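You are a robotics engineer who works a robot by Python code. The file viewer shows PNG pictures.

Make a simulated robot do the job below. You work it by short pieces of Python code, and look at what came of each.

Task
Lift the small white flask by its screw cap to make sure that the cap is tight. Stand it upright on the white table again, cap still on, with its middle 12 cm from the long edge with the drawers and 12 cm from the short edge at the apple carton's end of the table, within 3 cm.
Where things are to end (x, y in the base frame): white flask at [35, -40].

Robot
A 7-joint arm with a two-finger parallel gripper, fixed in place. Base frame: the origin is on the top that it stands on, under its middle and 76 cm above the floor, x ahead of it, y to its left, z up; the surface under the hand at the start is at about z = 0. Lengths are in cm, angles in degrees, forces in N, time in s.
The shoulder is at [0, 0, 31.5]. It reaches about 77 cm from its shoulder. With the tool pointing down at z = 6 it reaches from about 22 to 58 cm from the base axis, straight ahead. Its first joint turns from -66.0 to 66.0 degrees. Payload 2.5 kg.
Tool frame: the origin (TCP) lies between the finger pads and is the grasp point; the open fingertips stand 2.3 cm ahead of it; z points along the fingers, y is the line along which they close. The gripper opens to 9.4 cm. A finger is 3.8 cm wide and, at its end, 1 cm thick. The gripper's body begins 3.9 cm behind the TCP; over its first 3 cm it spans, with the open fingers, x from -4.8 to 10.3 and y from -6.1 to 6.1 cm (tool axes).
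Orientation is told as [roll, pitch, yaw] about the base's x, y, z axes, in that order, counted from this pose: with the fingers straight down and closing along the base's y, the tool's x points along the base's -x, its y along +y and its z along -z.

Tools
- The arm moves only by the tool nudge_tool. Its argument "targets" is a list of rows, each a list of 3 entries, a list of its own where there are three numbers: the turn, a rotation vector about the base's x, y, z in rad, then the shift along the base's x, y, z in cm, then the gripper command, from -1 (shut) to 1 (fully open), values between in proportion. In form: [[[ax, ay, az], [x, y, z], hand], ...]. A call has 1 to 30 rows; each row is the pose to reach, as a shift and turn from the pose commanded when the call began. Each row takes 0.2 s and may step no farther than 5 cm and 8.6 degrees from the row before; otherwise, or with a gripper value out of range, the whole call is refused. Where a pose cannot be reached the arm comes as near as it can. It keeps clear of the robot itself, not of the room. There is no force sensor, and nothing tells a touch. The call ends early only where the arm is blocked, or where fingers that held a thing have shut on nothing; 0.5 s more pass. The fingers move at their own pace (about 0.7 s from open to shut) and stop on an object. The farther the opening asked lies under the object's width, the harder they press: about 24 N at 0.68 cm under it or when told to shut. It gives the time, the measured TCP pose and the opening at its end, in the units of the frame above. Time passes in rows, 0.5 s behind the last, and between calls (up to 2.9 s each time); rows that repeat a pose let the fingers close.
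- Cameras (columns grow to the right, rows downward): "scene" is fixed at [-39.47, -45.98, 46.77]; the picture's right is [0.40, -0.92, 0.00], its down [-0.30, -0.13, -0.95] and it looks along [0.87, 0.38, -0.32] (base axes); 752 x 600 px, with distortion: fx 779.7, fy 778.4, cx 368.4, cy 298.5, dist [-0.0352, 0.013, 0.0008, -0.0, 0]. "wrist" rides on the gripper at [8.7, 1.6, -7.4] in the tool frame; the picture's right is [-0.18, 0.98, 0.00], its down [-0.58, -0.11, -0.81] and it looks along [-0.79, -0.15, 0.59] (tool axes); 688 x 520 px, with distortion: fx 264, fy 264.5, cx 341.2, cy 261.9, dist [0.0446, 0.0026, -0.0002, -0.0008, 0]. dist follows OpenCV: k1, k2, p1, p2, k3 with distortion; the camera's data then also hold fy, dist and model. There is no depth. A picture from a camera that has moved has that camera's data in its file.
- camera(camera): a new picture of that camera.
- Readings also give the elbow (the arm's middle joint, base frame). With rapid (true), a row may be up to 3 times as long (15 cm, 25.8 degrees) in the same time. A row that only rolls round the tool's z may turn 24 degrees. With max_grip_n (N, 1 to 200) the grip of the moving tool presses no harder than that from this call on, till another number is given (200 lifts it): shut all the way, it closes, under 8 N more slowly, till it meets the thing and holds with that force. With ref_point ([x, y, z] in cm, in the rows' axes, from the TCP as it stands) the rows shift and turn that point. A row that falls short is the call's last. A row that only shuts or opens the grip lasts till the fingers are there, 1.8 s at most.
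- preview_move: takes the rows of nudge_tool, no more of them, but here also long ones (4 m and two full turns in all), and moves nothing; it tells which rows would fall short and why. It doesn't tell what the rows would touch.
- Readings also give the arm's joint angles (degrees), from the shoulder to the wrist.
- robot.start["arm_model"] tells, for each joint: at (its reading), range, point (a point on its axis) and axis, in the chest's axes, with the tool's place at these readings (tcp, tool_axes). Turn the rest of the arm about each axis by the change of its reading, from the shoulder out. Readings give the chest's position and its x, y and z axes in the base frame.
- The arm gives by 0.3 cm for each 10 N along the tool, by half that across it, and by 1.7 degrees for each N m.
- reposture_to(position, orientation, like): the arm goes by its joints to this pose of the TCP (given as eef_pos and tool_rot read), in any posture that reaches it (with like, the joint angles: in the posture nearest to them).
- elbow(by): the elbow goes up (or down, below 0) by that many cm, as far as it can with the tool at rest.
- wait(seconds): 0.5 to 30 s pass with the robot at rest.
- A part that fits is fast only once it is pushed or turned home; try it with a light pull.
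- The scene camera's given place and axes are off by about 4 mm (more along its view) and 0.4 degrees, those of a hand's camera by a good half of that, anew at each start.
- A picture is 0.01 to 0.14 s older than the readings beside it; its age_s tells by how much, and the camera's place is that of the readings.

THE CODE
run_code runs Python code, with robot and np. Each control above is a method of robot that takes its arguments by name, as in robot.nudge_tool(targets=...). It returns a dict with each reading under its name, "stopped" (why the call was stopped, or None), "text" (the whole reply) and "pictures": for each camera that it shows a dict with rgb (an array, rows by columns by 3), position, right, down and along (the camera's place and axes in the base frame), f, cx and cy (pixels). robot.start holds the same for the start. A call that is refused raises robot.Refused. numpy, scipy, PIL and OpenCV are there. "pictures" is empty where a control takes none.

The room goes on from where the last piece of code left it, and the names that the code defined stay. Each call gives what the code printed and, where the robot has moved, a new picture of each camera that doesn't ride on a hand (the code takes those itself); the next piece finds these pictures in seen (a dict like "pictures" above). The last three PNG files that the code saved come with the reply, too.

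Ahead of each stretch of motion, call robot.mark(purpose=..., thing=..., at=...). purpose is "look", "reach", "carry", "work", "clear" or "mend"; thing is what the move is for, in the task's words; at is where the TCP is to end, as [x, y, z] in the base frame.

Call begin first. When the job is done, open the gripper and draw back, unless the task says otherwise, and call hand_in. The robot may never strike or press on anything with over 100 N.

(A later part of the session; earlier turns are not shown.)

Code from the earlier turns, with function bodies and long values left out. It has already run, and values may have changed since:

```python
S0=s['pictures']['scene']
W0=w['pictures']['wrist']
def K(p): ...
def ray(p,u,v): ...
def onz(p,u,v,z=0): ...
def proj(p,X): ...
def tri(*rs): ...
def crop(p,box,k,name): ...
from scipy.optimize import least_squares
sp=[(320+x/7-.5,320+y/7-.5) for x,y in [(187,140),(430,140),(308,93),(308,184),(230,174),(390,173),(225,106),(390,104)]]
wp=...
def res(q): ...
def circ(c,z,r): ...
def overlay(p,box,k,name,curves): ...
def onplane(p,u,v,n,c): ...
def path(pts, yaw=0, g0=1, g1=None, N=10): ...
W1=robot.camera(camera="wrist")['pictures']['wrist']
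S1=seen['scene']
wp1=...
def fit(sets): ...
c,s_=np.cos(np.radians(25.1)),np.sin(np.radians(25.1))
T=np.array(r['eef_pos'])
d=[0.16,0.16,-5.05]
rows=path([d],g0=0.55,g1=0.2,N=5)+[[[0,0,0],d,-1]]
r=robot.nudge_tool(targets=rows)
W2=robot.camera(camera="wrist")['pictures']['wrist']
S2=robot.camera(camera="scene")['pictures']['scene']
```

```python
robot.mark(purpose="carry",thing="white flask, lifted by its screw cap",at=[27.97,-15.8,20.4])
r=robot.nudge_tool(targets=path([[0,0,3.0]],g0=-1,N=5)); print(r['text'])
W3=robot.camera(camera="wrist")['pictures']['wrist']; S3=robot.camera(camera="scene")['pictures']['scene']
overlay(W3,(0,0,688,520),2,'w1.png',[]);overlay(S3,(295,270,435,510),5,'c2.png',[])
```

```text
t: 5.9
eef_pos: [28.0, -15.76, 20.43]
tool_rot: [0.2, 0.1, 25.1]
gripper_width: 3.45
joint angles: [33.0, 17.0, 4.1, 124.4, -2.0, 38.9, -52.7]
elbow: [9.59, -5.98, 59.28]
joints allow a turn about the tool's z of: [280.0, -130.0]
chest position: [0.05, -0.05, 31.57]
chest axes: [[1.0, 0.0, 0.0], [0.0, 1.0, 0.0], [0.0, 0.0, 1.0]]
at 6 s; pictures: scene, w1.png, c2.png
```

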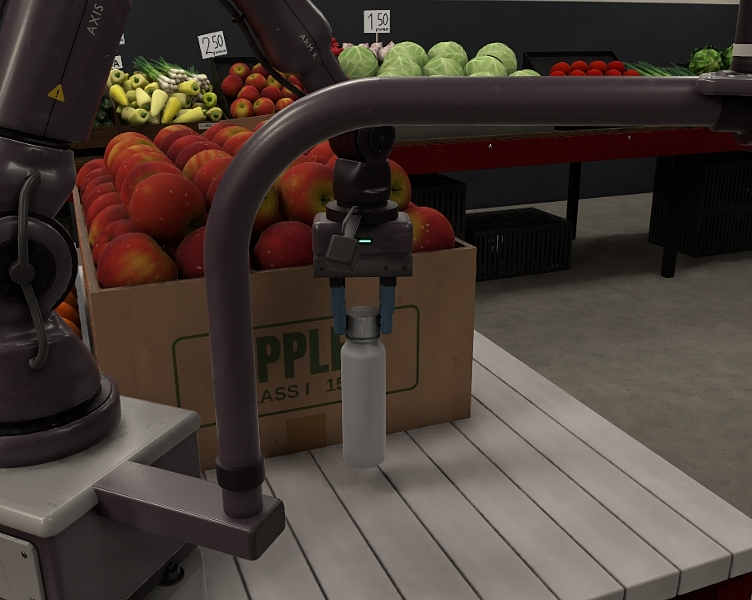

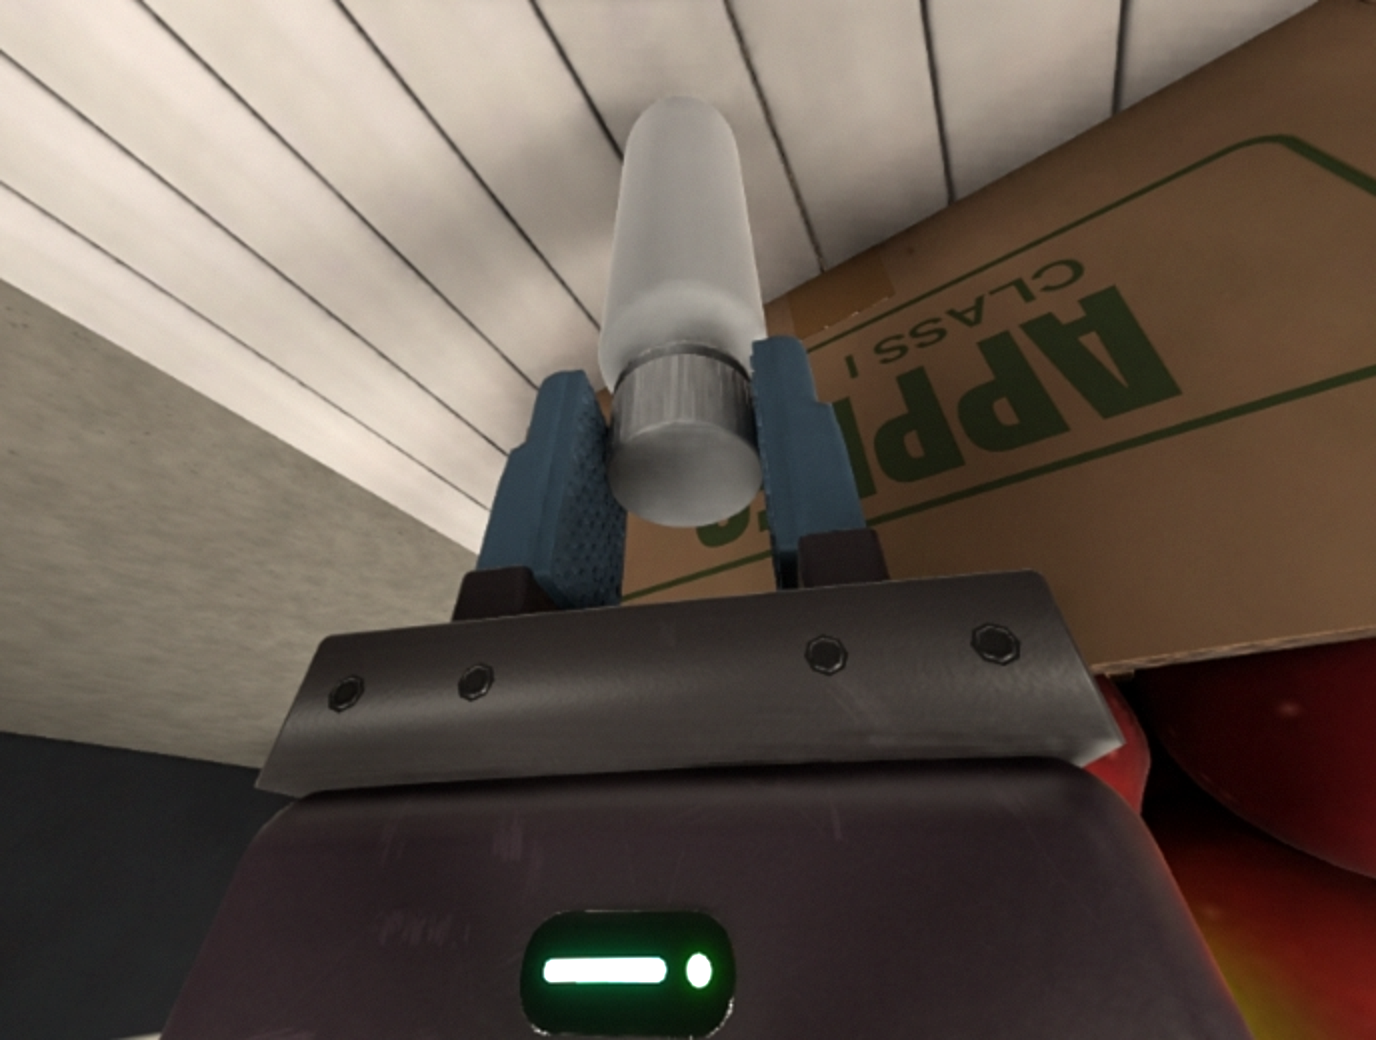

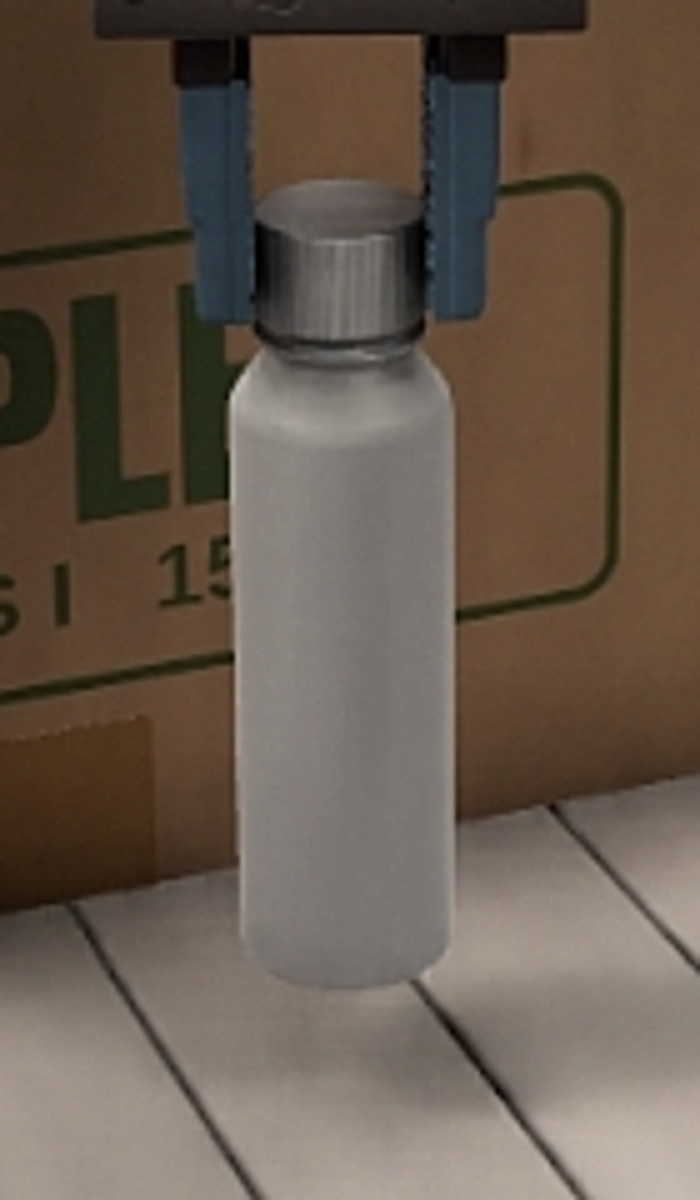

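```python
robot.mark(purpose="carry",thing="white flask",at=[34.8,-39.9,17.4])
dx,dy=34.8-28.0,-39.9+15.78
rows=path([[0,0,10],[dx,dy,10],[dx,dy,-1.8]],g0=-1,N=18)
print(np.array([x[1] for x in rows]))
r=robot.nudge_tool(targets=rows); print(r['text'])
W4=robot.camera(camera="wrist")['pictures']['wrist']; S4=robot.camera(camera="scene")['pictures']['scene']
overlay(W4,(0,0,688,520),2,'w1.png',[]);overlay(S4,(540,280,700,540),4,'c2.png',[])
```

```text
[[  0.    -0.01   0.3 ]
 [  0.03  -0.11   1.13]
 [  0.15  -0.52   2.38]
 [  0.41  -1.45   3.8 ]
 [  0.84  -2.98   5.12]
 [  1.41  -5.     6.17]
 [  2.07  -7.36   6.88]
 [  2.8   -9.92   7.24]
 [  3.54 -12.57   7.25]
 [  4.29 -15.2    6.9 ]
 [  4.99 -17.69   6.2 ]
 [  5.62 -19.92   5.14]
 [  6.13 -21.74   3.75]
 [  6.49 -23.02   2.17]
 [  6.69 -23.75   0.62]
 [  6.78 -24.04  -0.66]
 [  6.8  -24.11  -1.5 ]
 [  6.8  -24.12  -1.8 ]]
t: 9.8
eef_pos: [34.8, -39.95, 18.62]
tool_rot: [0.0, -0.2, 25.1]
gripper_width: 3.47
joint angles: [48.8, 52.3, -0.4, 66.3, 0.5, 61.3, -74.3]
elbow: [16.65, -19.04, 47.77]
joints allow a turn about the tool's z of: [270.0, -110.0]
chest position: [0.05, -0.05, 31.57]
chest axes: [[1.0, 0.0, 0.0], [0.0, 1.0, 0.0], [0.0, 0.0, 1.0]]
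at 10 s; pictures: scene, w1.png, c2.png
```

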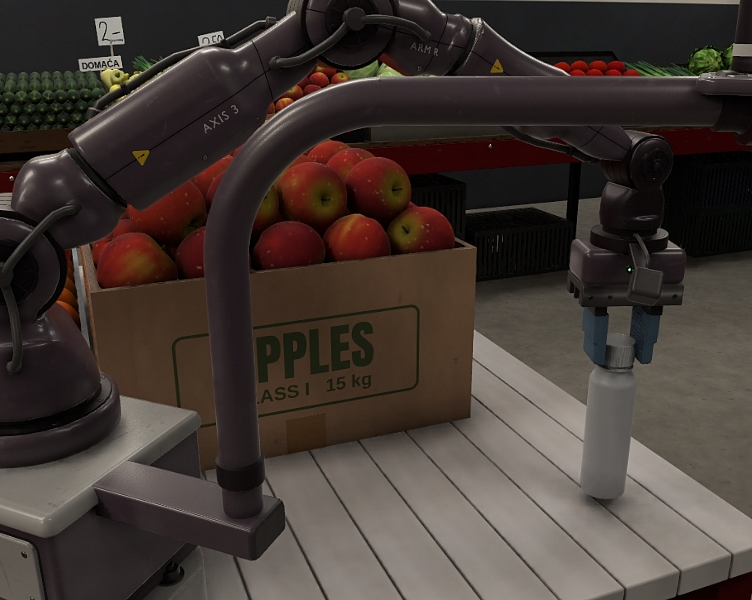

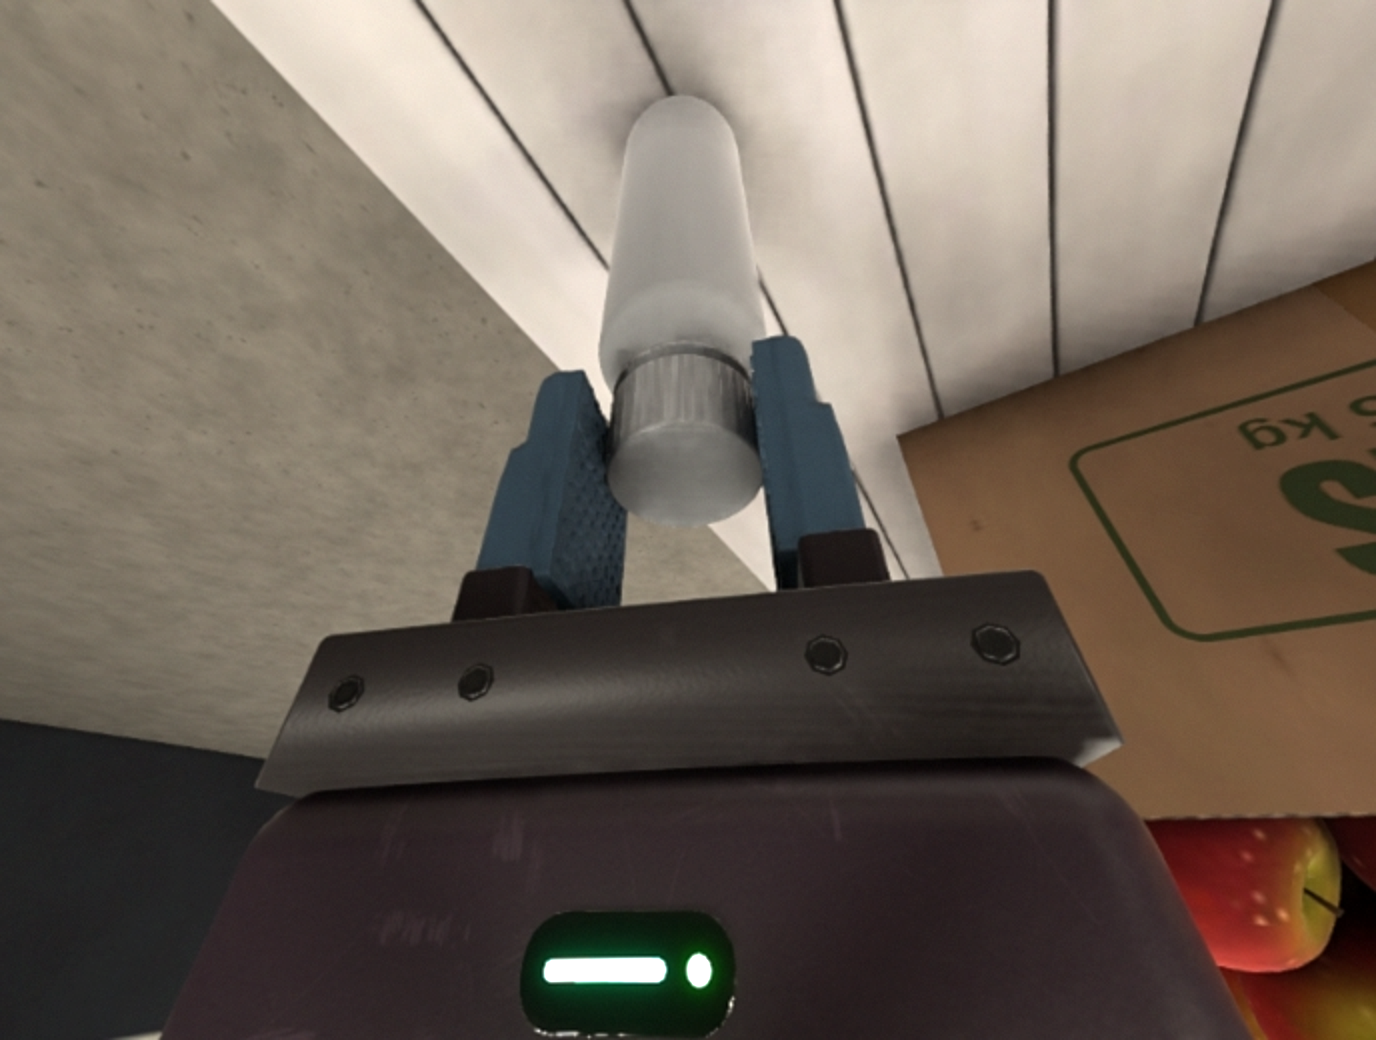

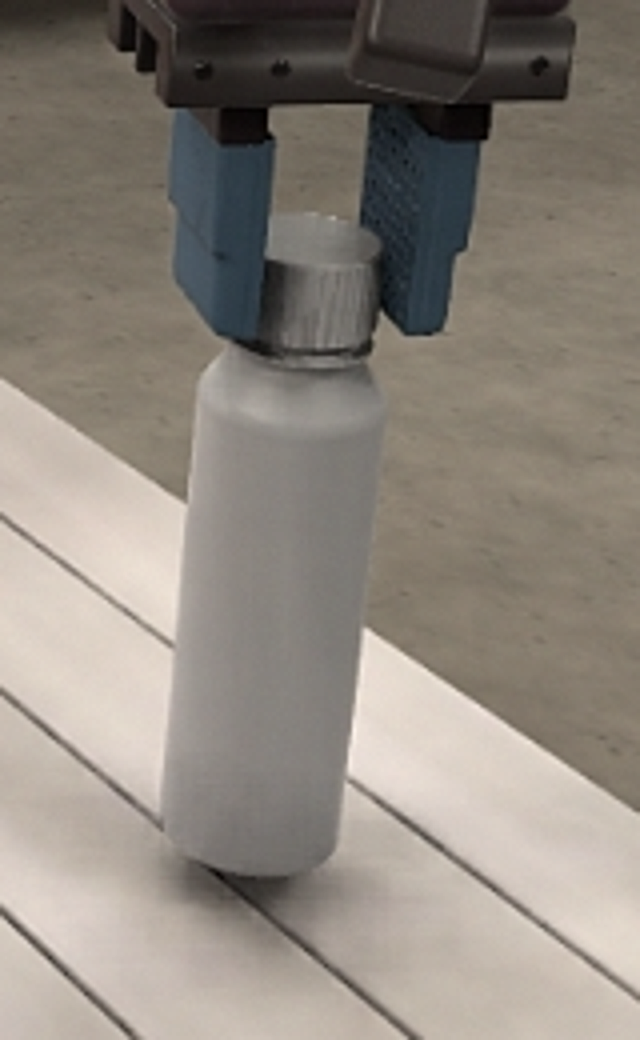

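```python
robot.mark(purpose="carry",thing="white flask",at=[34.8,-39.95,17.35])
r=robot.nudge_tool(targets=path([[0,0,-1.32]],g0=-1,N=4)); print(r['text'])
W5=robot.camera(camera="wrist")['pictures']['wrist']; S5=robot.camera(camera="scene")['pictures']['scene']
overlay(W5,(0,0,688,520),2,'w1.png',[]);overlay(S5,(540,280,700,540),4,'c2.png',[])
```

```text
t: 10.8
eef_pos: [34.87, -39.93, 17.53]
tool_rot: [-0.1, -0.2, 25.1]
gripper_width: 3.47
joint angles: [48.8, 53.2, -0.3, 66.9, 0.5, 59.8, -74.3]
elbow: [17.01, -19.06, 47.45]
joints allow a turn about the tool's z of: [270.0, -110.0]
chest position: [0.05, -0.05, 31.57]
chest axes: [[1.0, 0.0, 0.0], [0.0, 1.0, 0.0], [0.0, 0.0, 1.0]]
at 11 s; pictures: scene, w1.png, c2.png
```

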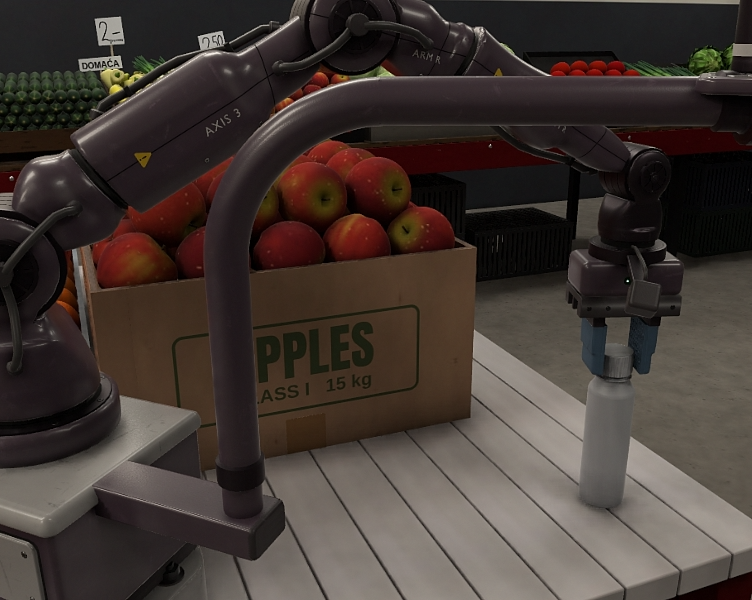

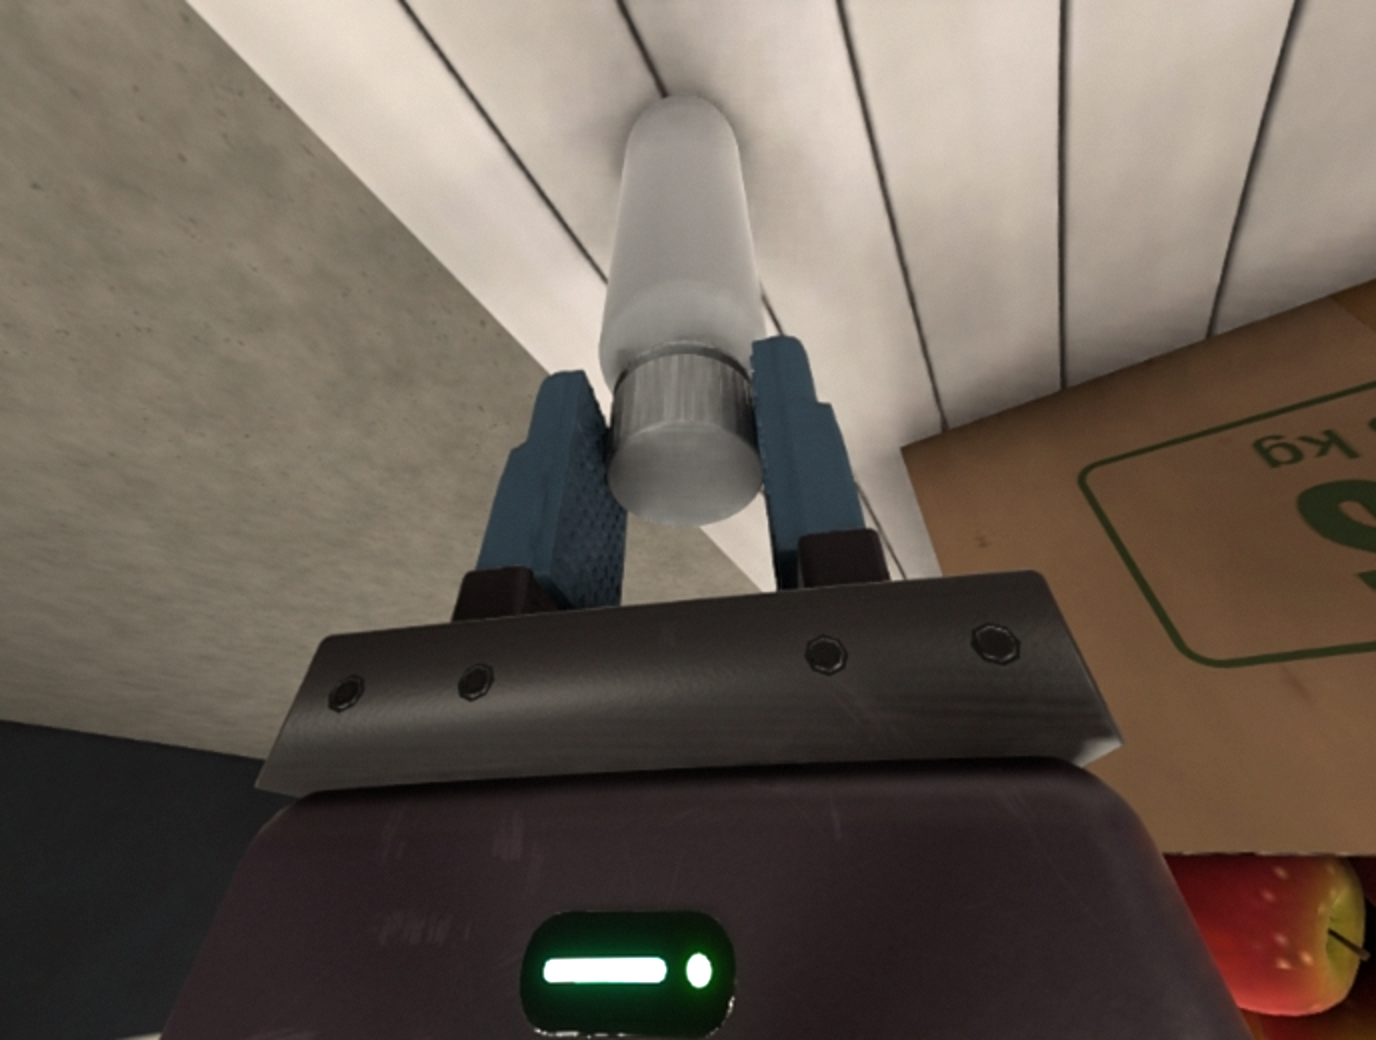

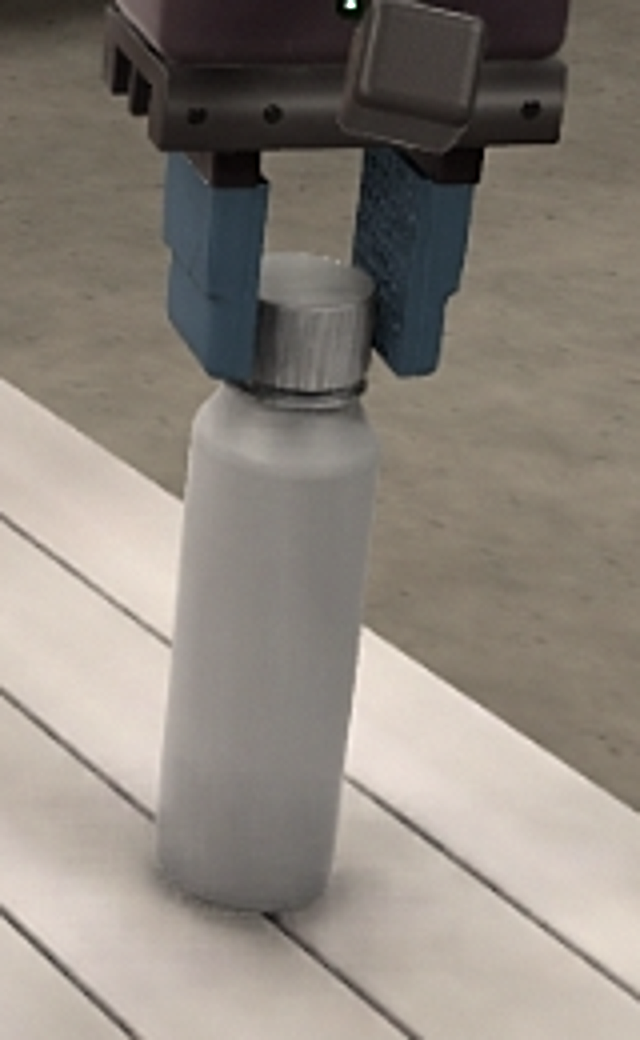

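```python
robot.mark(purpose="clear",thing="white flask",at=[34.8,-39.95,29.3])
rows=[[[0,0,0],[0,0,0],0.3]]+path([[0,0,12]],g0=0.3,g1=1,N=6)
r=robot.nudge_tool(targets=rows); print(r['text'])
W6=robot.camera(camera="wrist")['pictures']['wrist']; S6=robot.camera(camera="scene")['pictures']['scene']
c=[34.8,-40.05]; cs=[circ(c,17.15,1.75),circ(c,0.3,2.2)]
overlay(W6,(0,0,688,520),2,'w1.png',cs);overlay(S6,(540,280,700,540),4,'c2.png',cs)
C=onz(W0,353/2,327/2)[:2]
for e in (onz(W0,409/2,0)[:2],onz(W0,915/2,577/2)[:2]):
    u=(e-C)/np.linalg.norm(e-C); v=np.array(c)-C; print('edge distance',abs(u[0]*v[1]-u[1]*v[0]))
```

```text
t: 12.8
eef_pos: [34.76, -39.89, 29.45]
tool_rot: [0.0, -0.1, 25.1]
gripper_width: 9.17
joint angles: [48.8, 44.7, -0.3, 58.9, 0.3, 76.4, -74.1]
elbow: [15.06, -17.4, 51.03]
joints allow a turn about the tool's z of: [270.0, -110.0]
chest position: [0.05, -0.05, 31.57]
chest axes: [[1.0, 0.0, 0.0], [0.0, 1.0, 0.0], [0.0, 0.0, 1.0]]
edge distance 12.232747870357624
edge distance 11.549737181696985
at 13 s; pictures: scene, w1.png, c2.png
```

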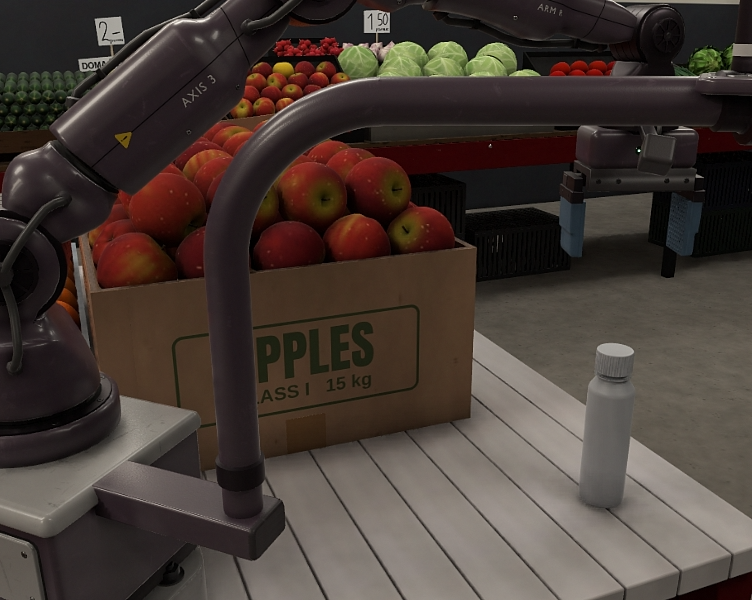

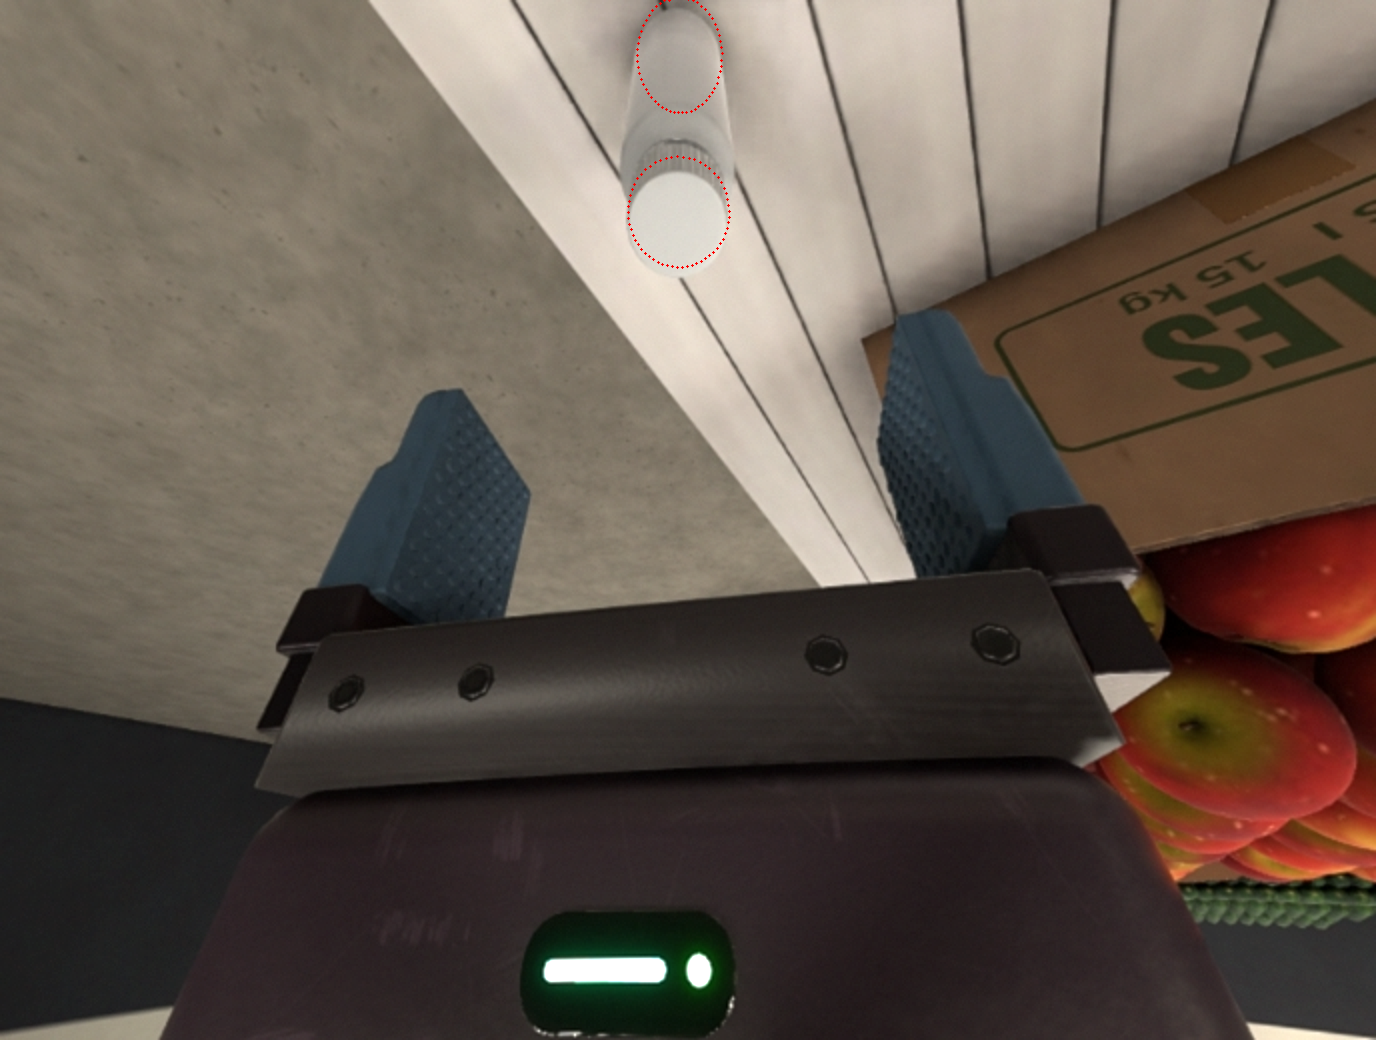

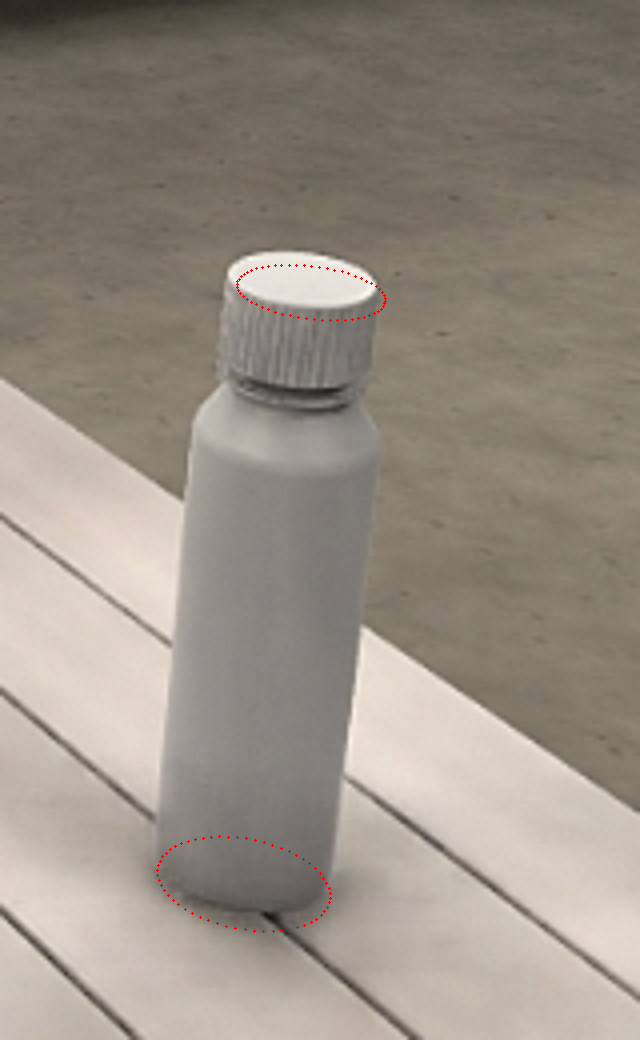

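Request:
hand_in()

```text
Handed in.
```

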